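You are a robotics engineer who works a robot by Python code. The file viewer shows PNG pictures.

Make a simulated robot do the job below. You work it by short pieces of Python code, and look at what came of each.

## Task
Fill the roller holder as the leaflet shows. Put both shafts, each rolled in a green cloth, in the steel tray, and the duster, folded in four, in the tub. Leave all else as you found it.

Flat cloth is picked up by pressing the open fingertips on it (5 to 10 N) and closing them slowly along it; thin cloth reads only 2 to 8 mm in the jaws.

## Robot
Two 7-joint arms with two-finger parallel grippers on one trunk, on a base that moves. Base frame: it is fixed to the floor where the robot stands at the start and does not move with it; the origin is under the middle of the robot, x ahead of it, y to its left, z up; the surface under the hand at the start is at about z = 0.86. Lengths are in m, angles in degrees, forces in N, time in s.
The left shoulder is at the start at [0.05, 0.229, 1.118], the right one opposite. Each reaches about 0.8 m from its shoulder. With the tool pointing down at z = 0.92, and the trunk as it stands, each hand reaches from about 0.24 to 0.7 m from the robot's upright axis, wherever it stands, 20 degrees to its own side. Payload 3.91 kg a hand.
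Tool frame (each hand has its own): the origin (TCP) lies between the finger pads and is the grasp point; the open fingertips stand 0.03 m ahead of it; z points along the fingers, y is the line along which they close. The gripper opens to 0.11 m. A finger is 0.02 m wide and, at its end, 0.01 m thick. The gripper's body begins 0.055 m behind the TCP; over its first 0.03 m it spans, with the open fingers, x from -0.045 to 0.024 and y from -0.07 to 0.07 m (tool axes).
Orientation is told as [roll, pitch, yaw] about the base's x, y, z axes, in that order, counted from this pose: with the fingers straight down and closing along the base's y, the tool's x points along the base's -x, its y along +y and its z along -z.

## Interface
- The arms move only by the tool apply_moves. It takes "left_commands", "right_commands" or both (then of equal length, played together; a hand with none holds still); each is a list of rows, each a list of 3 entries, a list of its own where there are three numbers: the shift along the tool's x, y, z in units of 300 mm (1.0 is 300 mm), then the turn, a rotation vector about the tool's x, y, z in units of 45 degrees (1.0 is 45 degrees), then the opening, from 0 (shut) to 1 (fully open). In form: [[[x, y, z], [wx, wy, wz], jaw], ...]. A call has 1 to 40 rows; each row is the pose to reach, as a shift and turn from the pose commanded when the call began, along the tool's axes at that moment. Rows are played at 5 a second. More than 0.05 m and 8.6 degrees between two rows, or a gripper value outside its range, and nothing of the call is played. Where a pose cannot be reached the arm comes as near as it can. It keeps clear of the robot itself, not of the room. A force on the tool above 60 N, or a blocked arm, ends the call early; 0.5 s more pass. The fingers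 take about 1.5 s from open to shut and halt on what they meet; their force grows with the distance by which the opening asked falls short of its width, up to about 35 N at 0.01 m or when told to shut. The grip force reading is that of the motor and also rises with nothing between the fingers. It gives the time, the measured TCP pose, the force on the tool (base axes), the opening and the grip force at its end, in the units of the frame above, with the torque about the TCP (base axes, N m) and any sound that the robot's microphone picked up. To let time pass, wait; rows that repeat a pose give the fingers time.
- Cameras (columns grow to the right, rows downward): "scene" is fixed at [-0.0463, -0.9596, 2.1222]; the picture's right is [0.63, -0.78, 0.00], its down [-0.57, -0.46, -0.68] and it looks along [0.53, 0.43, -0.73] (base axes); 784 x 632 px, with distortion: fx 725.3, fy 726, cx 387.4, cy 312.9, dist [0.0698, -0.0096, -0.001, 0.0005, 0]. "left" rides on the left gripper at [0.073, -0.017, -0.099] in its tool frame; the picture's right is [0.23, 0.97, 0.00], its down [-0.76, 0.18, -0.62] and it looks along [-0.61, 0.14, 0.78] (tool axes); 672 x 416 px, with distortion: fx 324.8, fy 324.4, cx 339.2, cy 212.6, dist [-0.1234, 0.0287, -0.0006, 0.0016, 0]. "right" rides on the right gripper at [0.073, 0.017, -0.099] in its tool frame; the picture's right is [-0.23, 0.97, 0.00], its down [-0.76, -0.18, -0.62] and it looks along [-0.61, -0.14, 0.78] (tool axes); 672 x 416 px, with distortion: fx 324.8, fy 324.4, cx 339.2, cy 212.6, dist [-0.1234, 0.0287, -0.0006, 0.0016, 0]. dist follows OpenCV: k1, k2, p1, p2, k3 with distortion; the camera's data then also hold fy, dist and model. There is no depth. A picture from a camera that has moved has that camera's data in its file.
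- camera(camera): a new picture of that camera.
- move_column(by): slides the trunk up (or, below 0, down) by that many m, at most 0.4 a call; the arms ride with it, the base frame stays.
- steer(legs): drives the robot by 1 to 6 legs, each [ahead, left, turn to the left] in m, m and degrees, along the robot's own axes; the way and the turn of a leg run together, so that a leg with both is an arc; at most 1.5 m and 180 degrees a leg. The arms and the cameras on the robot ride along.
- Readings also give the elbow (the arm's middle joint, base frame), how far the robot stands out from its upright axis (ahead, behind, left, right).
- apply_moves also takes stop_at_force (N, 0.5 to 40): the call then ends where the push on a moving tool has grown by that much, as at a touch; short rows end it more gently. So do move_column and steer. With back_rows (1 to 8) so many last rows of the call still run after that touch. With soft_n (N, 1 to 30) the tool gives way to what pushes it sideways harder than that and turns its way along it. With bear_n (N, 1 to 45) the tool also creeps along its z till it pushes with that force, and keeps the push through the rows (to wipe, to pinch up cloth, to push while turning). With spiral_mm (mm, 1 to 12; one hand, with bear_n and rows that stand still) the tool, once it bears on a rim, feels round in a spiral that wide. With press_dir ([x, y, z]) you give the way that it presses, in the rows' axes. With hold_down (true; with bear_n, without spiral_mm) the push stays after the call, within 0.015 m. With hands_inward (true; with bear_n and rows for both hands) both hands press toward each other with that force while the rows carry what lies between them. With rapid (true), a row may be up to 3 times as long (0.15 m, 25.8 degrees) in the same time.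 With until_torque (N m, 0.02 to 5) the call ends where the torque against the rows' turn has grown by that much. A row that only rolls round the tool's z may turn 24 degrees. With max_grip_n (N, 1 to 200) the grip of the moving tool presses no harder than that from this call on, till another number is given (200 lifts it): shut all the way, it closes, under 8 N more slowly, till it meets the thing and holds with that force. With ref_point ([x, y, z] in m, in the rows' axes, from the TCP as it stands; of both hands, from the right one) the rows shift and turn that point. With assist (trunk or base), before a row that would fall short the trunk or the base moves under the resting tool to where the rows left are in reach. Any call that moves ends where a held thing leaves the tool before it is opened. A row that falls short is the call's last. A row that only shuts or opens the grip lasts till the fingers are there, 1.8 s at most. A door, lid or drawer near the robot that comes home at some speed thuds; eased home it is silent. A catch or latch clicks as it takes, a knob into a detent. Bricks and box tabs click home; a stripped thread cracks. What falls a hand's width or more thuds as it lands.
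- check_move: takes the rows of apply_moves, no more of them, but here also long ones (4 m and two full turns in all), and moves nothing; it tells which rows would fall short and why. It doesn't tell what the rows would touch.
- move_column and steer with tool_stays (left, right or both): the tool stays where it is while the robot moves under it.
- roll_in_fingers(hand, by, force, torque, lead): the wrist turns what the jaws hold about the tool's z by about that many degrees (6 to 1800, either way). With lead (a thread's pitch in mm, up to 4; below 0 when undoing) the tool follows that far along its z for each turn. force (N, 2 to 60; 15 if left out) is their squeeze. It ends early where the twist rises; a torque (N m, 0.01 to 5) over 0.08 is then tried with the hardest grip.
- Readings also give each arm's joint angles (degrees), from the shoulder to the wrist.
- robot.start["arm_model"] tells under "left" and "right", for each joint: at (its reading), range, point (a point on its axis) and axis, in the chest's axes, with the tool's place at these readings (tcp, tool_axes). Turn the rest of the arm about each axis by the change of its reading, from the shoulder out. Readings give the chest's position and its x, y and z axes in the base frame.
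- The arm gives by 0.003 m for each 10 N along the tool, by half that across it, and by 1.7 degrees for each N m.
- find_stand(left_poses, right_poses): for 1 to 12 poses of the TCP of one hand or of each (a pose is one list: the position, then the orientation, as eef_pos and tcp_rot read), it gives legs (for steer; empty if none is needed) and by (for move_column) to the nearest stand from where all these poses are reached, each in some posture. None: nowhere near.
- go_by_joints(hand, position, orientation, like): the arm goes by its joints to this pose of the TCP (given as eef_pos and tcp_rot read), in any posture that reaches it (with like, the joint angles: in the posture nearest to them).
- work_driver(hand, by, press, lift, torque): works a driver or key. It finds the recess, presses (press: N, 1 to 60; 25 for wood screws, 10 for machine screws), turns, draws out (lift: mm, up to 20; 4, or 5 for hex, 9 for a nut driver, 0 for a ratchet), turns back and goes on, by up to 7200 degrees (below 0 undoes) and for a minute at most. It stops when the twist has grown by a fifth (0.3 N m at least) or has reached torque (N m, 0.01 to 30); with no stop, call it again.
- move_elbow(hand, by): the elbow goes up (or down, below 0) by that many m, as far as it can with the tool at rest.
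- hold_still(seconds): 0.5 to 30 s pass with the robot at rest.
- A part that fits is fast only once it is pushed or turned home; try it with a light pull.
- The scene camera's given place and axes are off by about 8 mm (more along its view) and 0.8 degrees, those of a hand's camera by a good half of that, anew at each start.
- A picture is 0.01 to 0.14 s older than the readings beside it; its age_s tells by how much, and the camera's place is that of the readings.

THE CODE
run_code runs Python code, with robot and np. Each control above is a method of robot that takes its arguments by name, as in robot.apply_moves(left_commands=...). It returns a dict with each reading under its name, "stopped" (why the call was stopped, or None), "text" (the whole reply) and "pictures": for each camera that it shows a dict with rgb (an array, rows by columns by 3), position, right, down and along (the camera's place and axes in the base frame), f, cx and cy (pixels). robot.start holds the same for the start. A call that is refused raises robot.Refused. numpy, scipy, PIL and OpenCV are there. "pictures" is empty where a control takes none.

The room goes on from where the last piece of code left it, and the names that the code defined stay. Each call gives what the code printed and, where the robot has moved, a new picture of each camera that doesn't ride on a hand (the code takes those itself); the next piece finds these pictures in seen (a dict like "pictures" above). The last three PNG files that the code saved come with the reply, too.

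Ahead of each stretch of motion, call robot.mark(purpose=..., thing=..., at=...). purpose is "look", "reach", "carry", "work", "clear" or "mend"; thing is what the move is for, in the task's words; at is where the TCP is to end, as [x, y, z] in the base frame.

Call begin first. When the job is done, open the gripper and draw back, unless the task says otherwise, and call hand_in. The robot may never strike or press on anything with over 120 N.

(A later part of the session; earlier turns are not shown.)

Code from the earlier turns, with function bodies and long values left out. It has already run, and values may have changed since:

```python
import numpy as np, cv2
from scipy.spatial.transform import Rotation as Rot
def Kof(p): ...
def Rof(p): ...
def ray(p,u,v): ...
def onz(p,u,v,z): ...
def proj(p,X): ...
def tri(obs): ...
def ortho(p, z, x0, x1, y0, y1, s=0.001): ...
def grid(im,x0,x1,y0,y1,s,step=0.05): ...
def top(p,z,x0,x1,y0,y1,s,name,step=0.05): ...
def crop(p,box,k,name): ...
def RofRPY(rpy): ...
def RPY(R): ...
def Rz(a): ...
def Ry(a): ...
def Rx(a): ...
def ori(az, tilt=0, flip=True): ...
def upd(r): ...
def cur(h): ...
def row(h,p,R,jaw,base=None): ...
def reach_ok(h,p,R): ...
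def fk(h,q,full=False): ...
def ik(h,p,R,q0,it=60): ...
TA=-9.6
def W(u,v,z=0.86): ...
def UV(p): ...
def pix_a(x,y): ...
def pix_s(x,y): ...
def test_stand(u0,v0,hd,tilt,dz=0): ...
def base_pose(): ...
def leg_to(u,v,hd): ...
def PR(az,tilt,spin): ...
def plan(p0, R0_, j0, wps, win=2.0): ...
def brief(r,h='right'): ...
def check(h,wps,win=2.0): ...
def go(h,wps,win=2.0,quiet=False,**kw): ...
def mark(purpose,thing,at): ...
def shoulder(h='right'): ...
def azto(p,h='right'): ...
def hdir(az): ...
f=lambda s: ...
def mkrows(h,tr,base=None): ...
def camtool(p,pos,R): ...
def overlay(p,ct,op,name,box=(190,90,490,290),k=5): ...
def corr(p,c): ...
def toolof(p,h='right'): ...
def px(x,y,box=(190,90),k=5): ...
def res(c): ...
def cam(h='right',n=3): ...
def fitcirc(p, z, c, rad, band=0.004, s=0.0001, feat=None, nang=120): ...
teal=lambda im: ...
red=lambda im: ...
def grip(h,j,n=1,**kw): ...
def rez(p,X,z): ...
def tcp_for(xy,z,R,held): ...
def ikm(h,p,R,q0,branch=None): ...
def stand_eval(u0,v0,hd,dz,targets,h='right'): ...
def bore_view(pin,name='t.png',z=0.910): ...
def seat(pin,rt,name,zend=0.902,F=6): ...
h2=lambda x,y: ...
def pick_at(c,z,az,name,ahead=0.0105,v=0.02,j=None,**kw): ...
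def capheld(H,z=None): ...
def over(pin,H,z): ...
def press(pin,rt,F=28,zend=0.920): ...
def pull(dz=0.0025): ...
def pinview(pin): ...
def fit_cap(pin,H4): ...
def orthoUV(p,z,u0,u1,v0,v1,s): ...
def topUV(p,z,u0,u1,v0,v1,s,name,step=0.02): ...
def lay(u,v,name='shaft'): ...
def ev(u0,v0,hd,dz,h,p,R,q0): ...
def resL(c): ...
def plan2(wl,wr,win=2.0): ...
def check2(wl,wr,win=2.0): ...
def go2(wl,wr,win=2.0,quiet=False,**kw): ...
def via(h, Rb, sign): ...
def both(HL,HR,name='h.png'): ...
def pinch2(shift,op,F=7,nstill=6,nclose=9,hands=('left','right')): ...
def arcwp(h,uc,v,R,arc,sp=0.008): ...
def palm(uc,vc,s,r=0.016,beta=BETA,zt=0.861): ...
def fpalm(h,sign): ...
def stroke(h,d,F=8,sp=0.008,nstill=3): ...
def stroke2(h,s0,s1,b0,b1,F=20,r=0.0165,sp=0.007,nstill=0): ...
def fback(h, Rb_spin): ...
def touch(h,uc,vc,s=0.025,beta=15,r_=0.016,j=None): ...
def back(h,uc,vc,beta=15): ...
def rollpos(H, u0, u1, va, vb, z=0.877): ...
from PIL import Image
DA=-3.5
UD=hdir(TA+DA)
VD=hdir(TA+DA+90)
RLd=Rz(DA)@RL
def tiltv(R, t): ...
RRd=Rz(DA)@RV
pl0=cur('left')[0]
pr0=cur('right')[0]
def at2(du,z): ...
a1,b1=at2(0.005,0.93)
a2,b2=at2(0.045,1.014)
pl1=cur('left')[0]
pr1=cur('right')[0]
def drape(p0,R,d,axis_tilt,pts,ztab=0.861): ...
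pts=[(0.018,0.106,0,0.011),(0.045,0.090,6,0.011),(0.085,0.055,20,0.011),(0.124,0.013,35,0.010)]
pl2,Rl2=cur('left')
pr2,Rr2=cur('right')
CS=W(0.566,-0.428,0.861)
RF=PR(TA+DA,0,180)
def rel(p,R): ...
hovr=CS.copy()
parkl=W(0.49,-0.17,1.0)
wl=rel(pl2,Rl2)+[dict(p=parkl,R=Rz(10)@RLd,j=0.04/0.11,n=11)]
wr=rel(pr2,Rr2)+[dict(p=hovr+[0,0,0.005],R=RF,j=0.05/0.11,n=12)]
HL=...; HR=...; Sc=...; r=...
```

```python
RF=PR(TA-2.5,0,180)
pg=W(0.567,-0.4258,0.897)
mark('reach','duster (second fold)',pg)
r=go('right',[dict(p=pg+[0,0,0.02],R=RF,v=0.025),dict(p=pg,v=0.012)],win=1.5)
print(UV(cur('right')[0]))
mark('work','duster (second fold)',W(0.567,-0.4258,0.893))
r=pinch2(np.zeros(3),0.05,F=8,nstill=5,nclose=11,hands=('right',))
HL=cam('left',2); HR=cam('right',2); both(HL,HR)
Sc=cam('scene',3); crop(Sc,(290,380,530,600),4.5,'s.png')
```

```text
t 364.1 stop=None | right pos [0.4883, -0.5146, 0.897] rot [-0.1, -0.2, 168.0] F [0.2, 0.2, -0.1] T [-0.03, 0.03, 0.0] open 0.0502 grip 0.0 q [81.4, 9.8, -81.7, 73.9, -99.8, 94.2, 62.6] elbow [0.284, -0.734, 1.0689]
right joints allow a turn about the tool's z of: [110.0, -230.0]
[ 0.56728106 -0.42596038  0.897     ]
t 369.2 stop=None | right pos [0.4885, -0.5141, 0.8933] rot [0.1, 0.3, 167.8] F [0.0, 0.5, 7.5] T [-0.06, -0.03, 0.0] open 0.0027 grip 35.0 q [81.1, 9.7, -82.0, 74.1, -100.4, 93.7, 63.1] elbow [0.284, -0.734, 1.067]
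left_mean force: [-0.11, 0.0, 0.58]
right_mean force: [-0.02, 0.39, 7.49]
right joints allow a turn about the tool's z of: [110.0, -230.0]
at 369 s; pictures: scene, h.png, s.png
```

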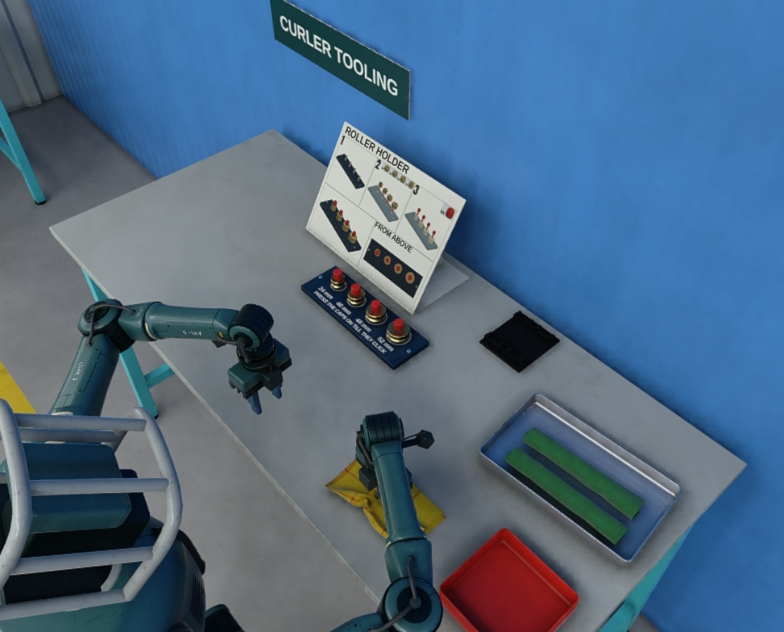

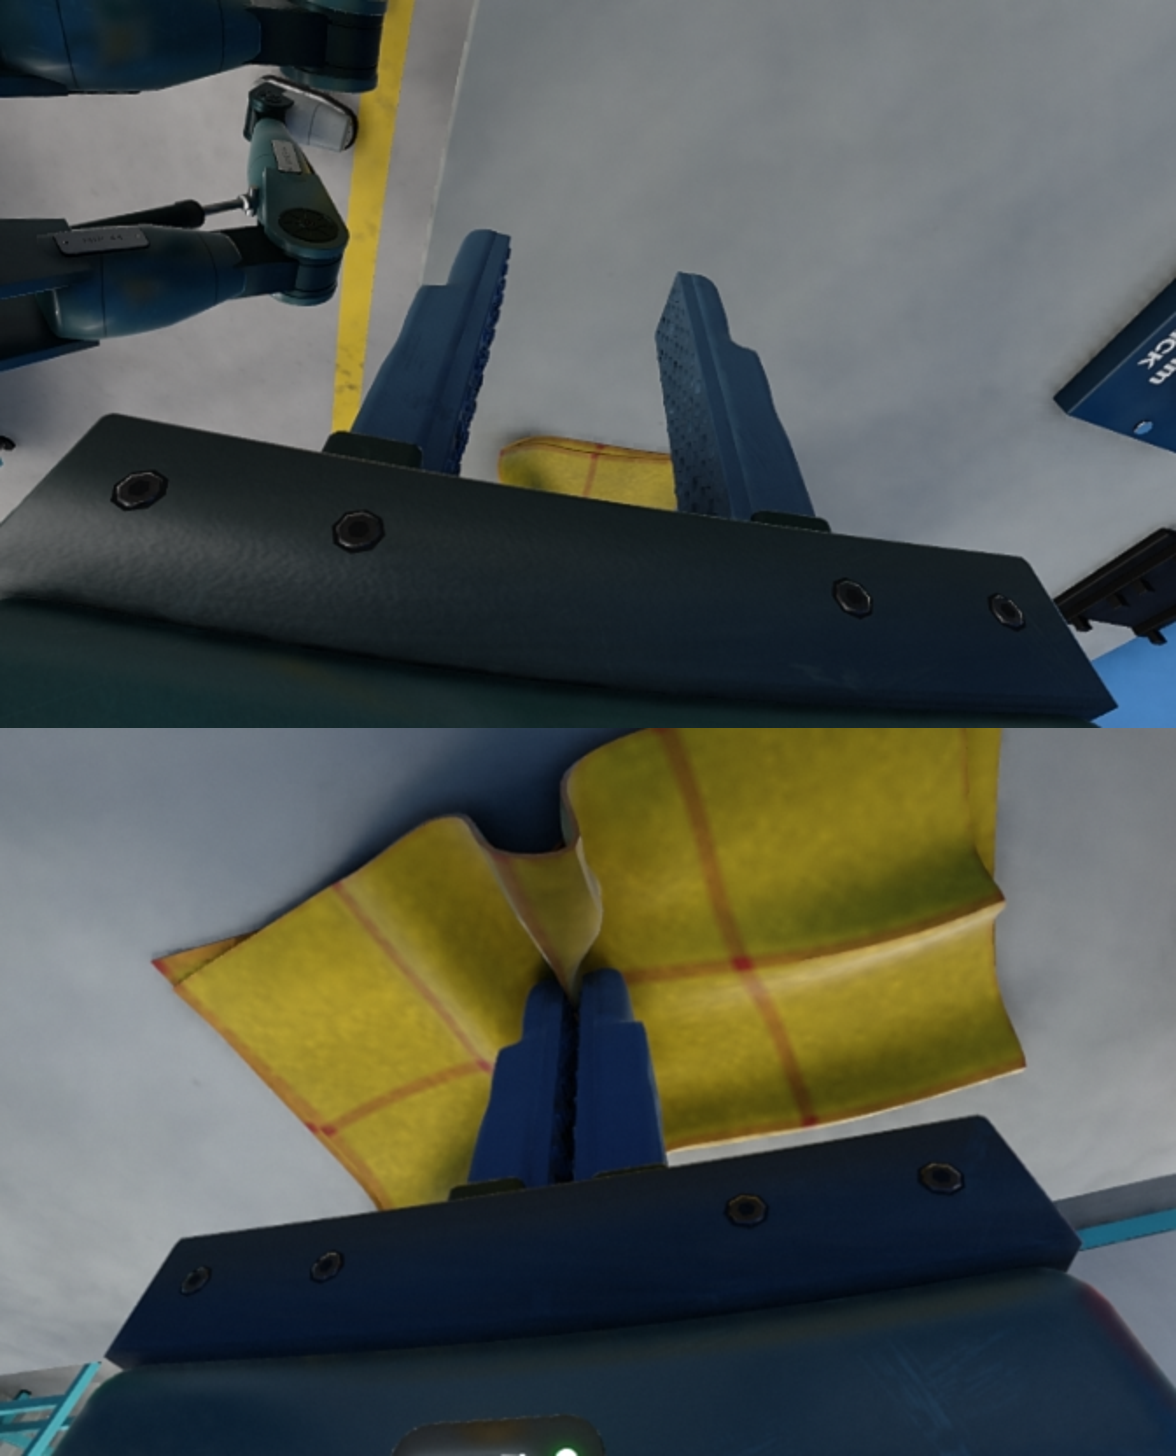

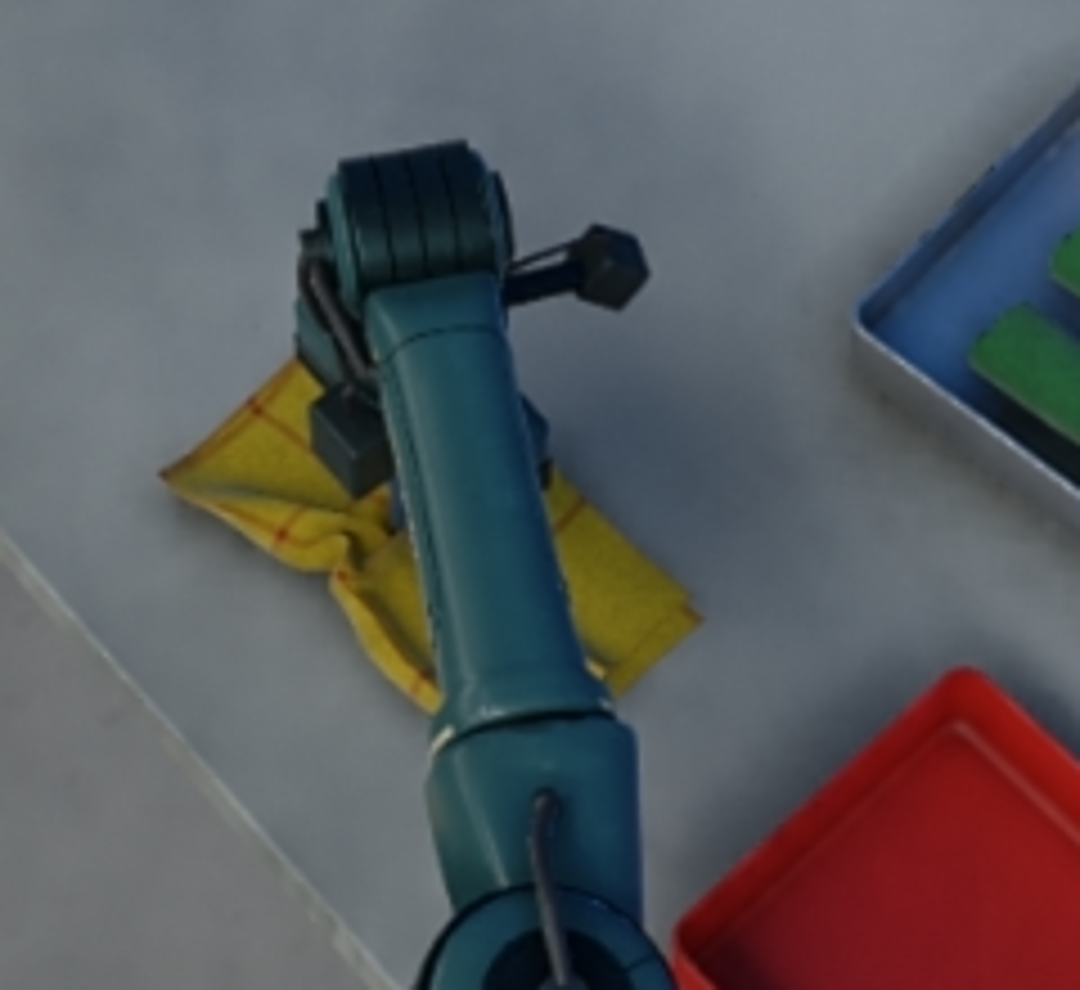

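```python
HR=cam('right',4)
im=HR['rgb'].astype(float)/255
Image.fromarray((255*im**0.55).astype('u1')).crop((200,0,440,180)).resize((1200,900),Image.BICUBIC).save('h.png')
topUV(HR,0.863,0.44,0.70,-0.60,-0.26,0.0004,'t.png')
Sc=cam('scene',4); topUV(Sc,0.863,0.44,0.70,-0.60,-0.26,0.0004,'t2.png')
```

```text
at 369 s; pictures: h.png, t.png, t2.png
```

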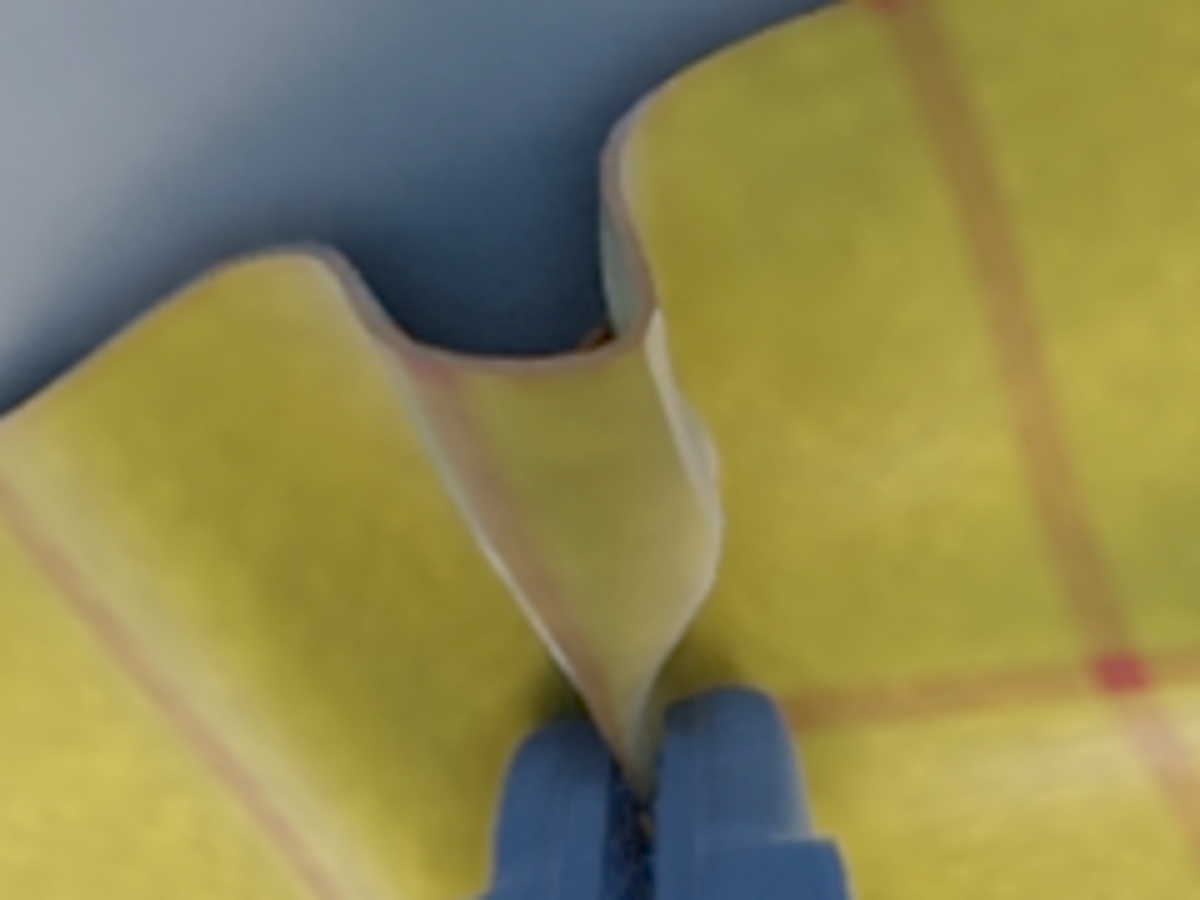

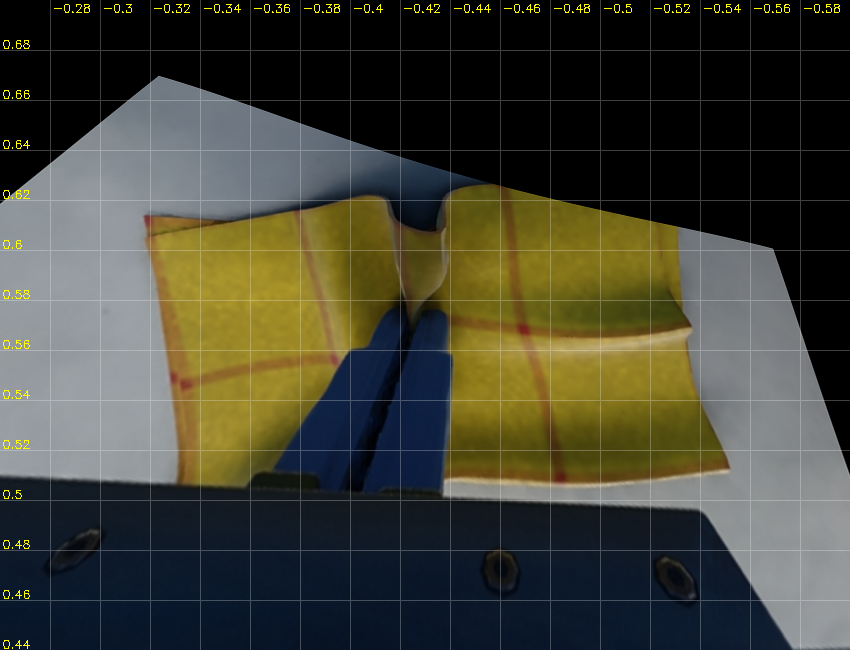

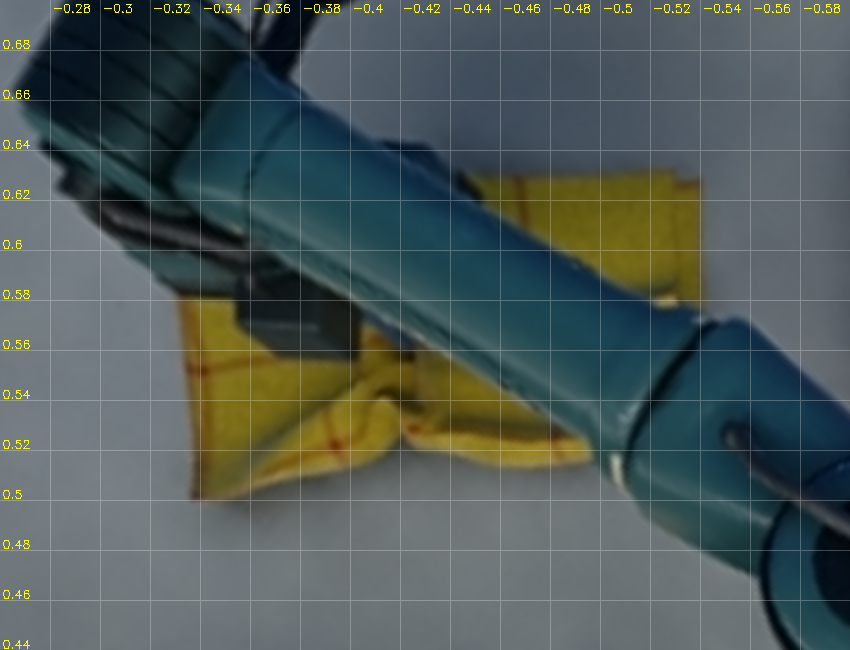

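```python
p0=cur('right')[0]
pa=p0.copy(); pa[2]=0.955
mark('work','duster (second fold)',[pa[0],pa[1],1.02])
r=go('right',[dict(p=pa,R=RF,v=0.012)],win=1.5)
HL=cam('left',2); HR=cam('right',2); both(HL,HR)
Sc=cam('scene',3); crop(Sc,(290,380,530,600),4.5,'s.png')
```

```text
t 370.9 stop=None | right pos [0.4883, -0.515, 0.951] rot [-0.2, -0.4, 167.9] F [0.3, 0.4, -0.5] T [-0.04, 0.04, 0.01] open 0.0023 grip 35.3 q [86.3, 9.5, -78.8, 73.8, -96.1, 99.1, 63.0] elbow [0.2871, -0.733, 1.0961]
right joints allow a turn about the tool's z of: [110.0, -230.0]
at 371 s; pictures: scene, h.png, s.png
```

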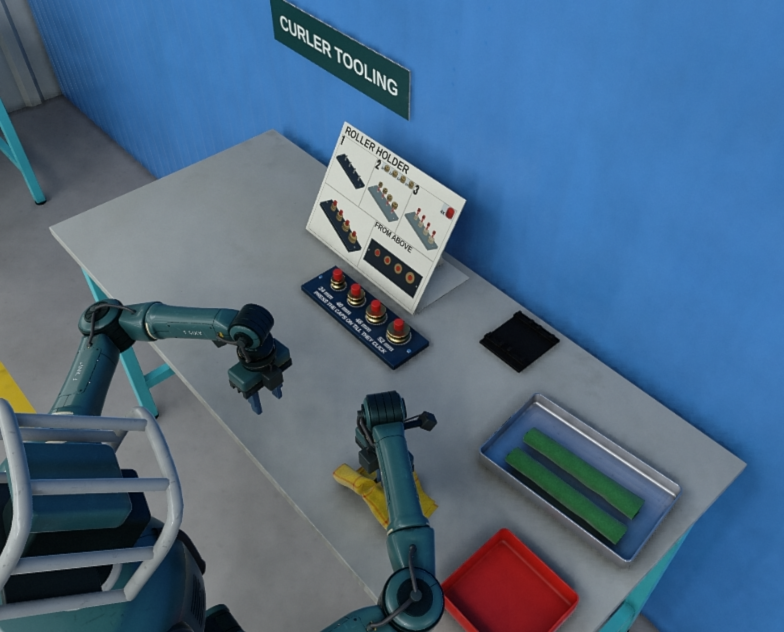

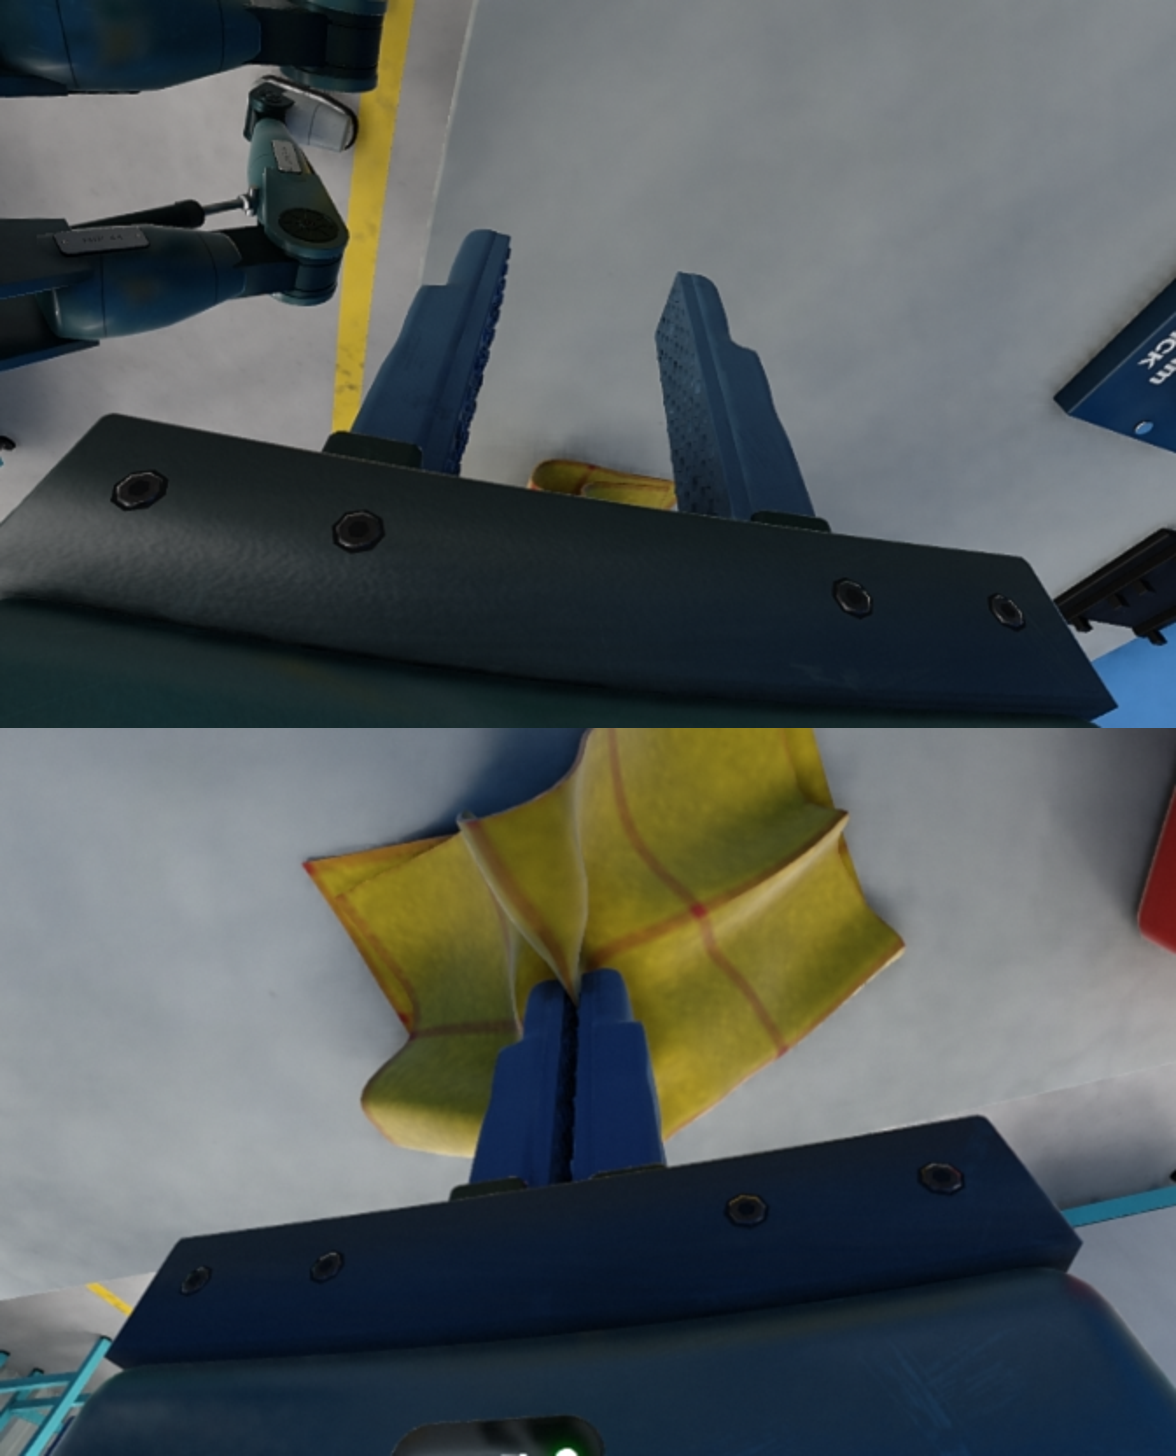

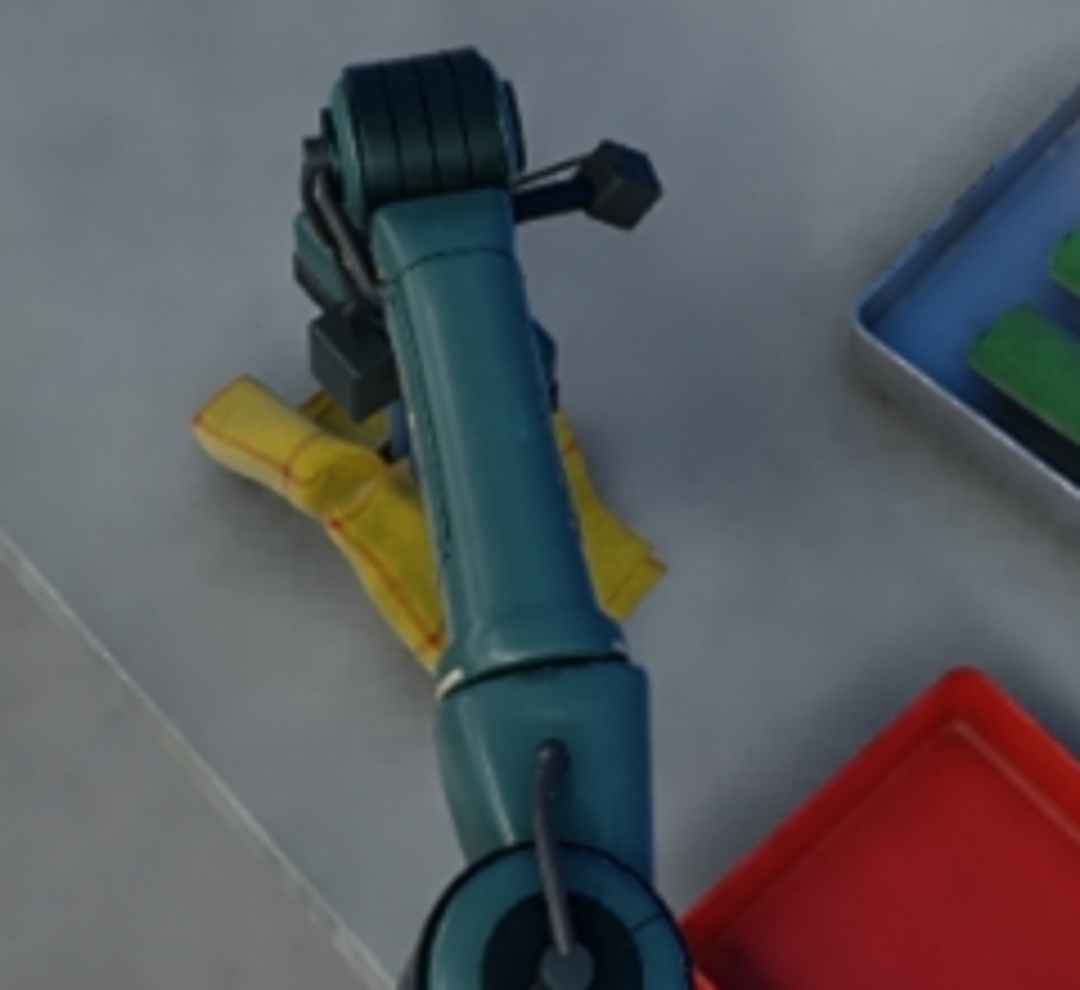

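```python
HR=cam('right',4); HL=cam('left',4)
im=HR['rgb'].astype(float)/255
Image.fromarray((255*im**0.6).astype('u1')).crop((150,0,540,260)).resize((1365,910),Image.BICUBIC).save('h.png')
topUV(HR,0.862,0.44,0.70,-0.60,-0.26,0.0004,'t.png')
im=HL['rgb'].astype(float)/255
a=Image.fromarray((255*im**0.6).astype('u1')).crop((280,240,420,310)).resize((1120,560),Image.BICUBIC)
Sc=cam('scene',4); b=Image.fromarray(Sc['rgb']).crop((320,440,460,540)).resize((1120,800),Image.BICUBIC)
Image.fromarray(np.vstack([np.array(a),np.array(b)])).save('t2.png')
```

```text
at 371 s; pictures: h.png, t.png, t2.png
```

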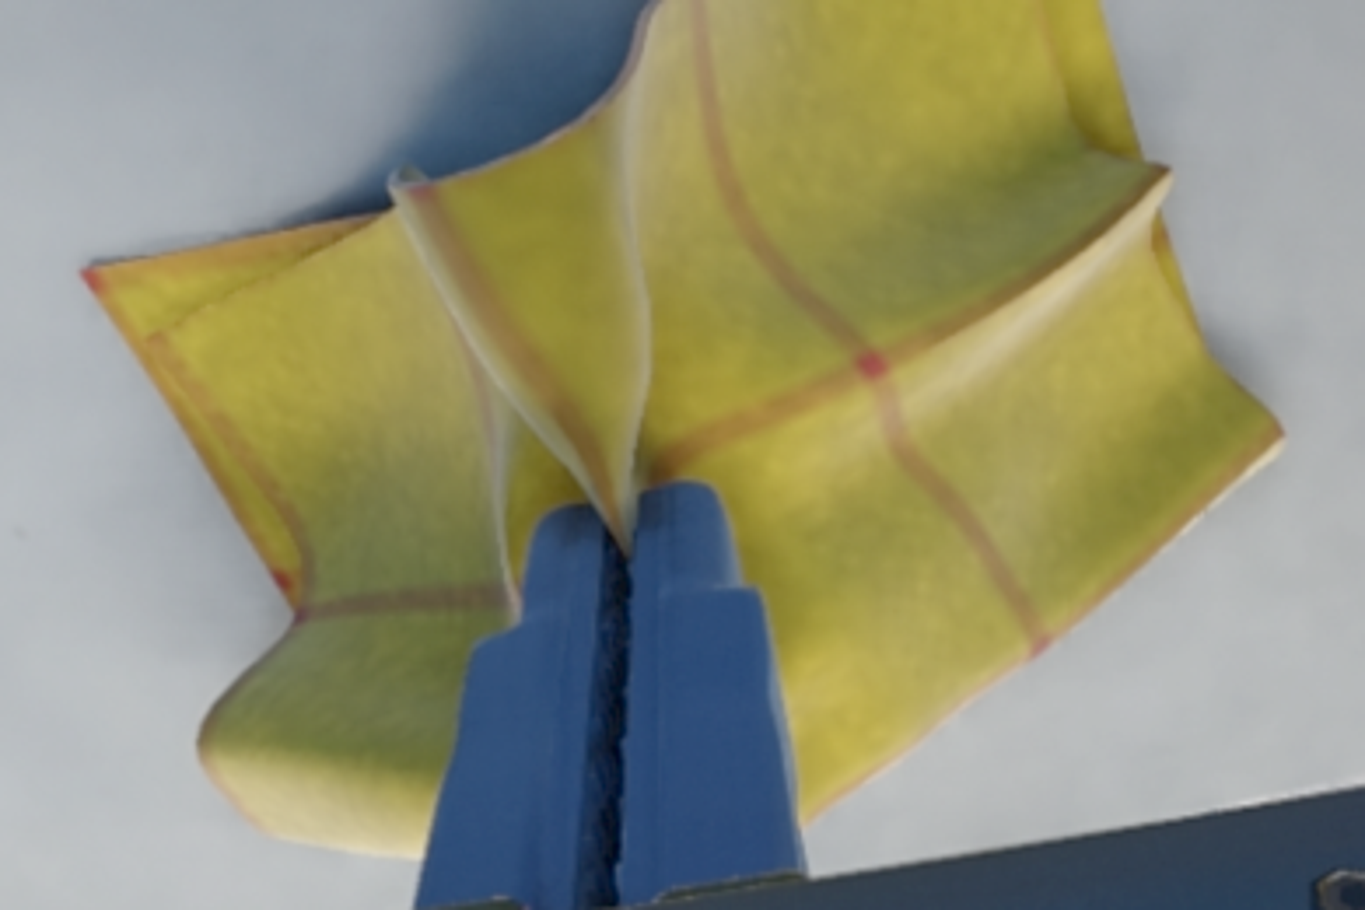

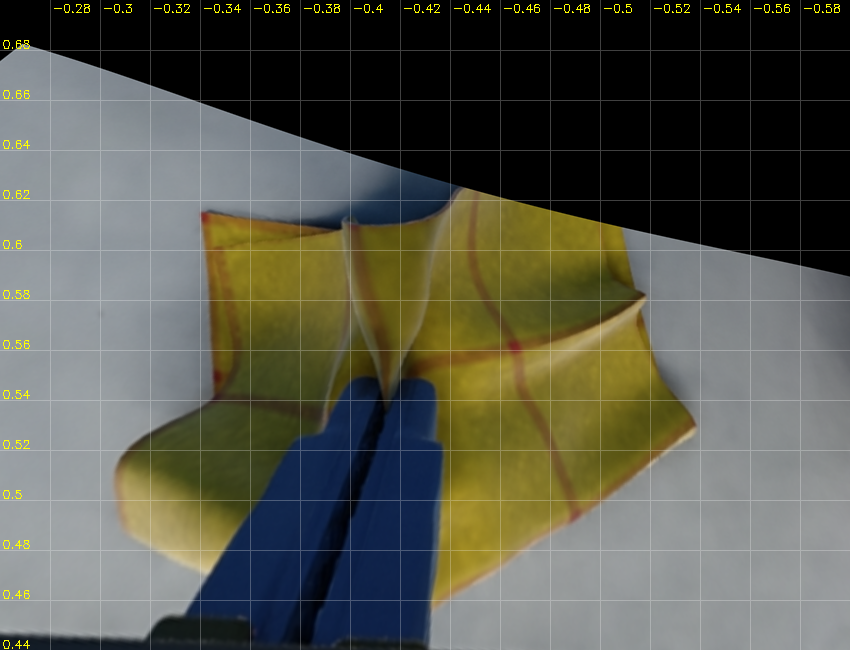

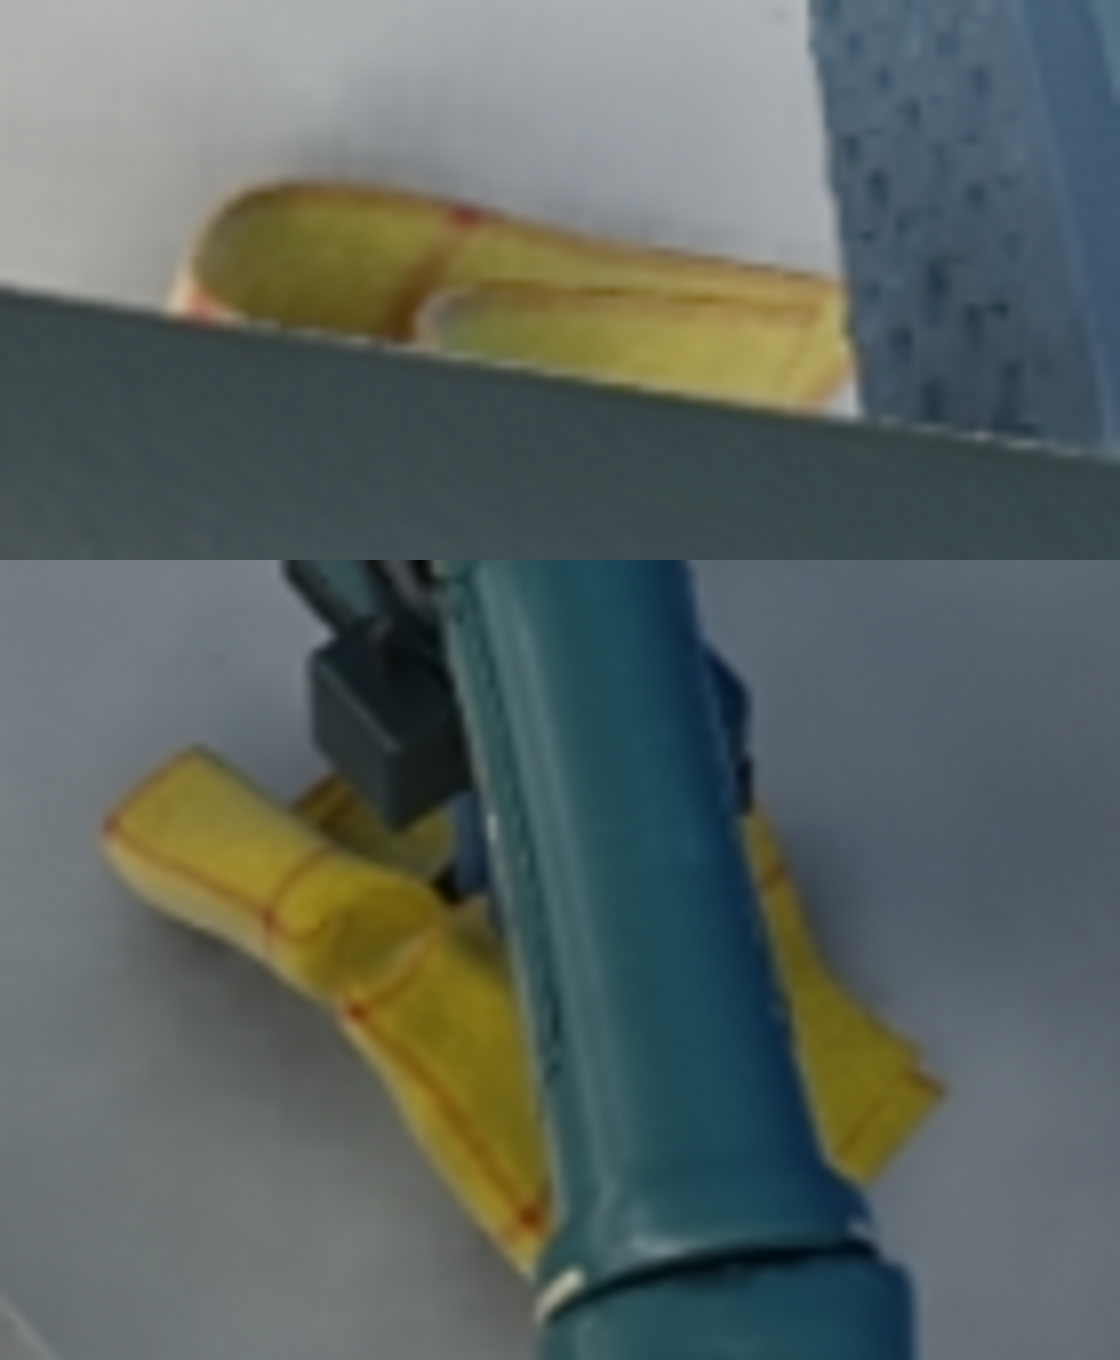

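```python
p0=cur('right')[0]
pa=p0.copy(); pa[2]=1.02
r=go('right',[dict(p=pa,R=RF,v=0.012)],win=1.5)
HL=cam('left',2); HR=cam('right',2); both(HL,HR)
Sc=cam('scene',3); crop(Sc,(290,360,530,580),4.5,'s.png')
```

```text
t 372.8 stop=None | right pos [0.4884, -0.5144, 1.0193] rot [0.1, 0.0, 167.9] F [0.3, 0.1, -0.3] T [0.0, 0.04, 0.01] open 0.0023 grip 35.2 q [94.5, 8.5, -78.8, 71.3, -89.6, 102.8, 62.8] elbow [0.2881, -0.728, 1.1429]
right joints allow a turn about the tool's z of: [110.0, -230.0]
at 374 s; pictures: scene, h.png, s.png
```

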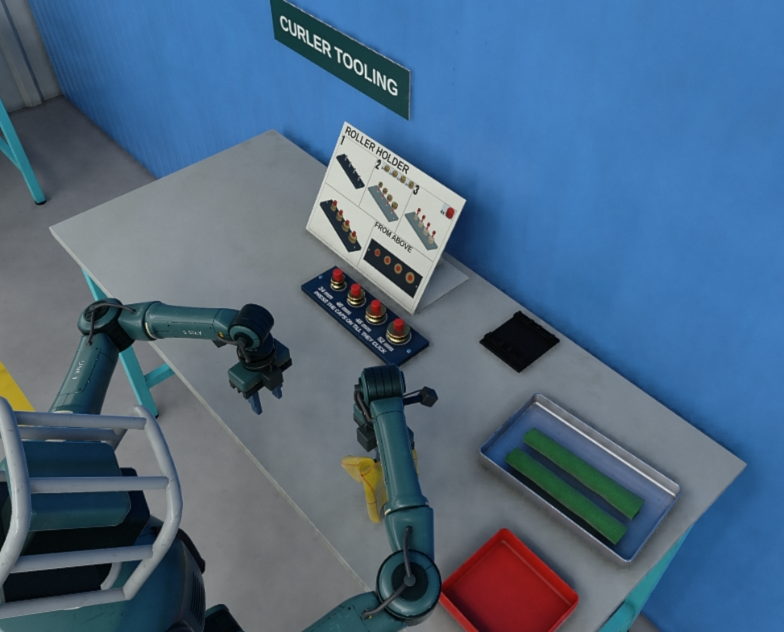

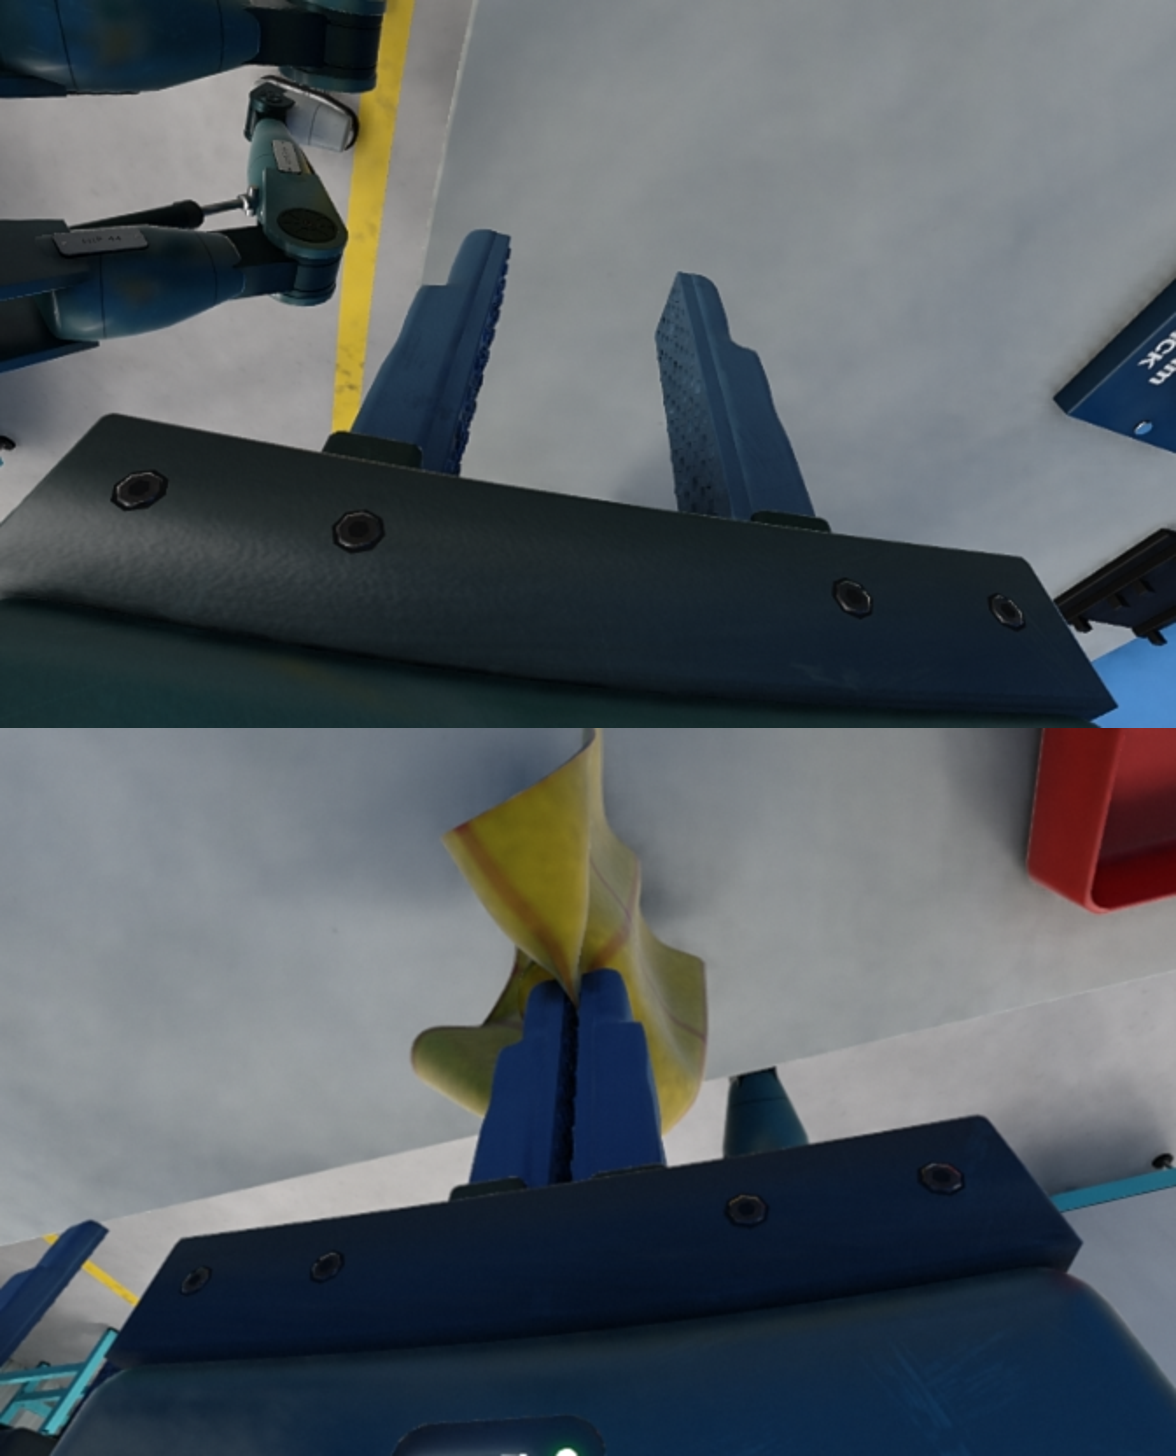

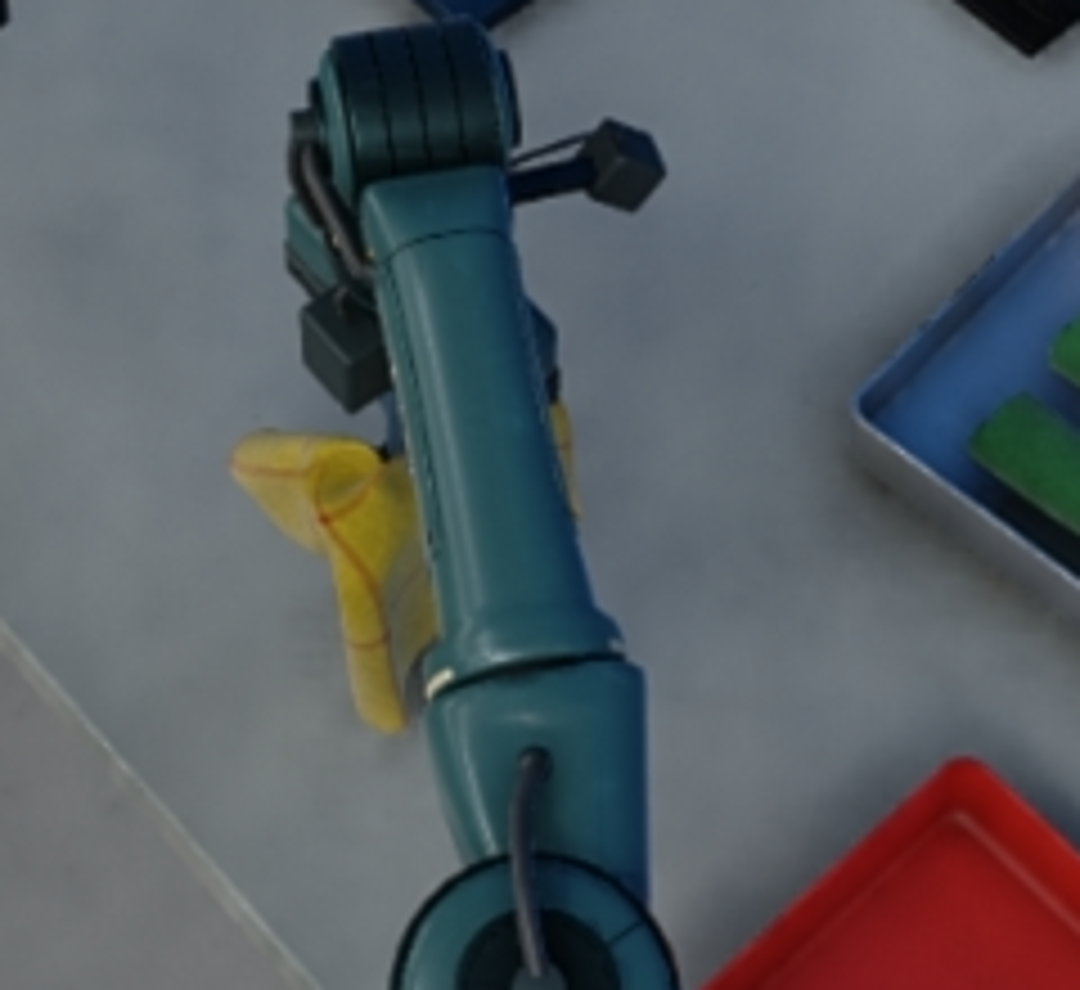

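```python
HR=cam('right',4); Sc=cam('scene',4)
im=HR['rgb'].astype(float)/255
Image.fromarray((255*im**0.7).astype('u1')).crop((200,0,460,260)).resize((1040,1040),Image.BICUBIC).save('h.png')
crop(Sc,(325,435,435,535),10,'s.png')
for s_,h_ in [((341.8,463.5),(235.4,187)),((376.7,521.5),(402,135))]:
    X,e=tri([(Sc,*s_),(HR,*h_)]); print(UV(X).round(3),e)
print(UV(cur('right')[0]))
```

```text
[ 0.533 -0.348  0.929] [array([-1.7, -2.7]), array([ 7.5, -3.4])]
[ 0.518 -0.469  0.885] [array([-0.3, -0.1]), array([ 0.6, -0.6])]
[ 0.56734631 -0.42574651  1.0193    ]
at 374 s; pictures: h.png, s.png
```

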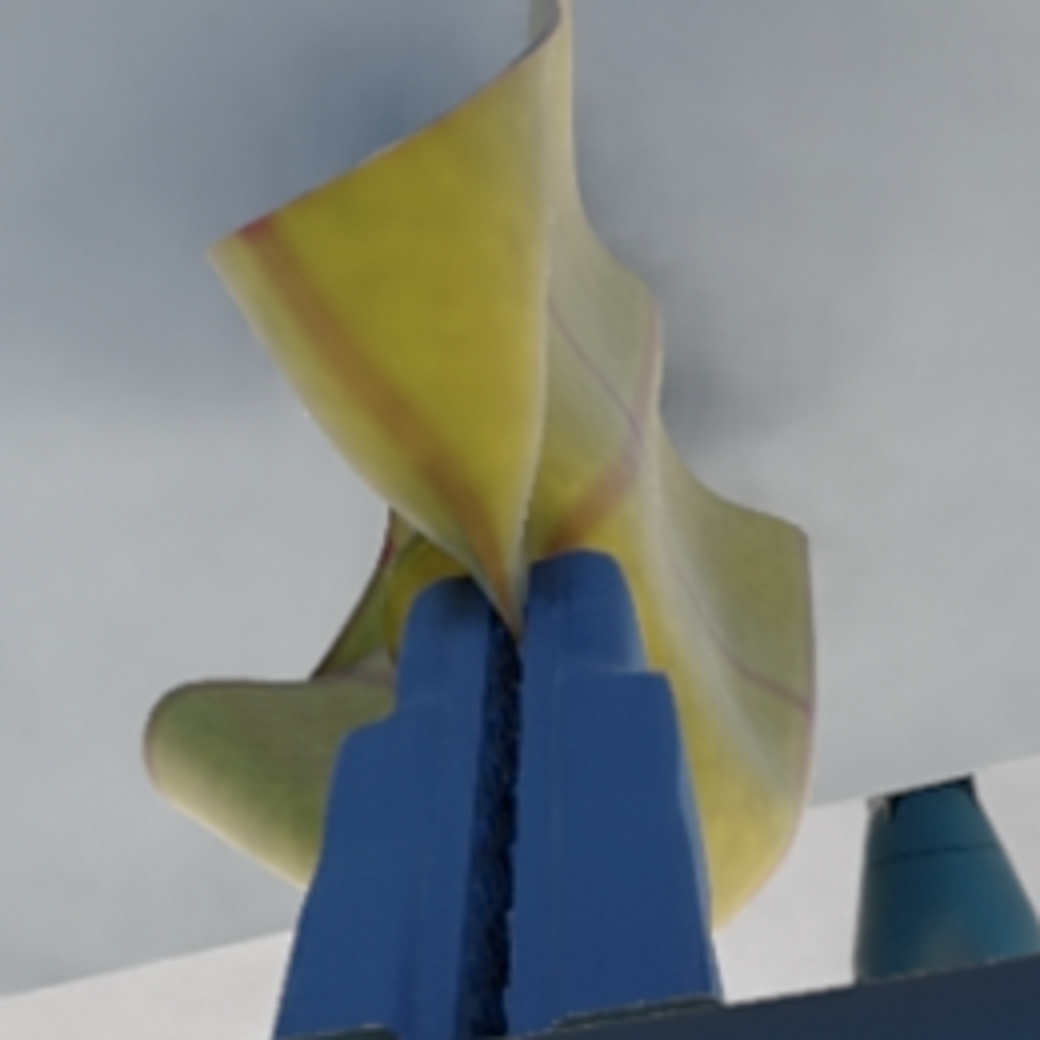

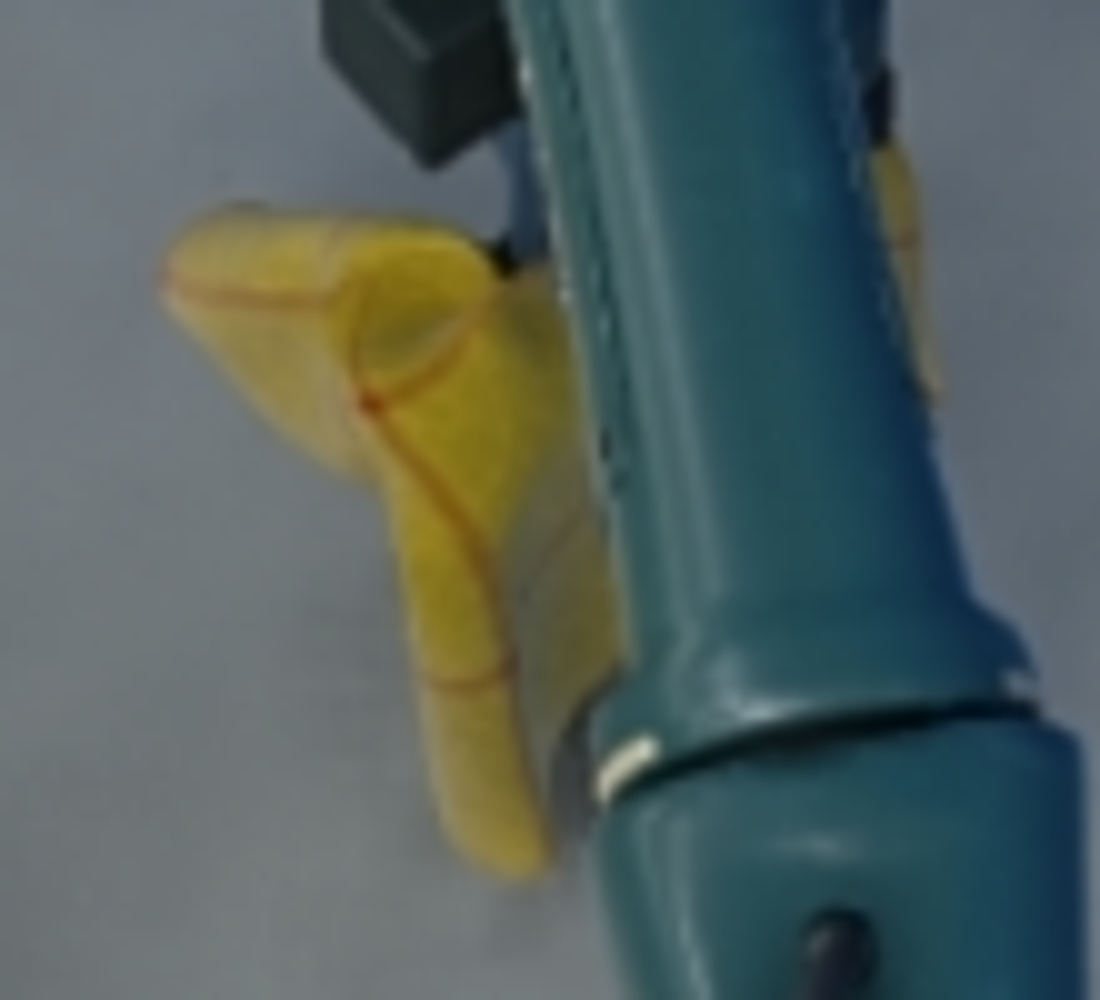

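```python
crop(HR,(560,0,672,130),8,'h.png')
topUV(HR,0.86,0.46,0.66,-0.76,-0.58,0.0003,'t.png')
topUV(HR,0.905,0.46,0.66,-0.76,-0.58,0.0003,'t2.png')
```

```text
at 374 s; pictures: h.png, t.png, t2.png
```

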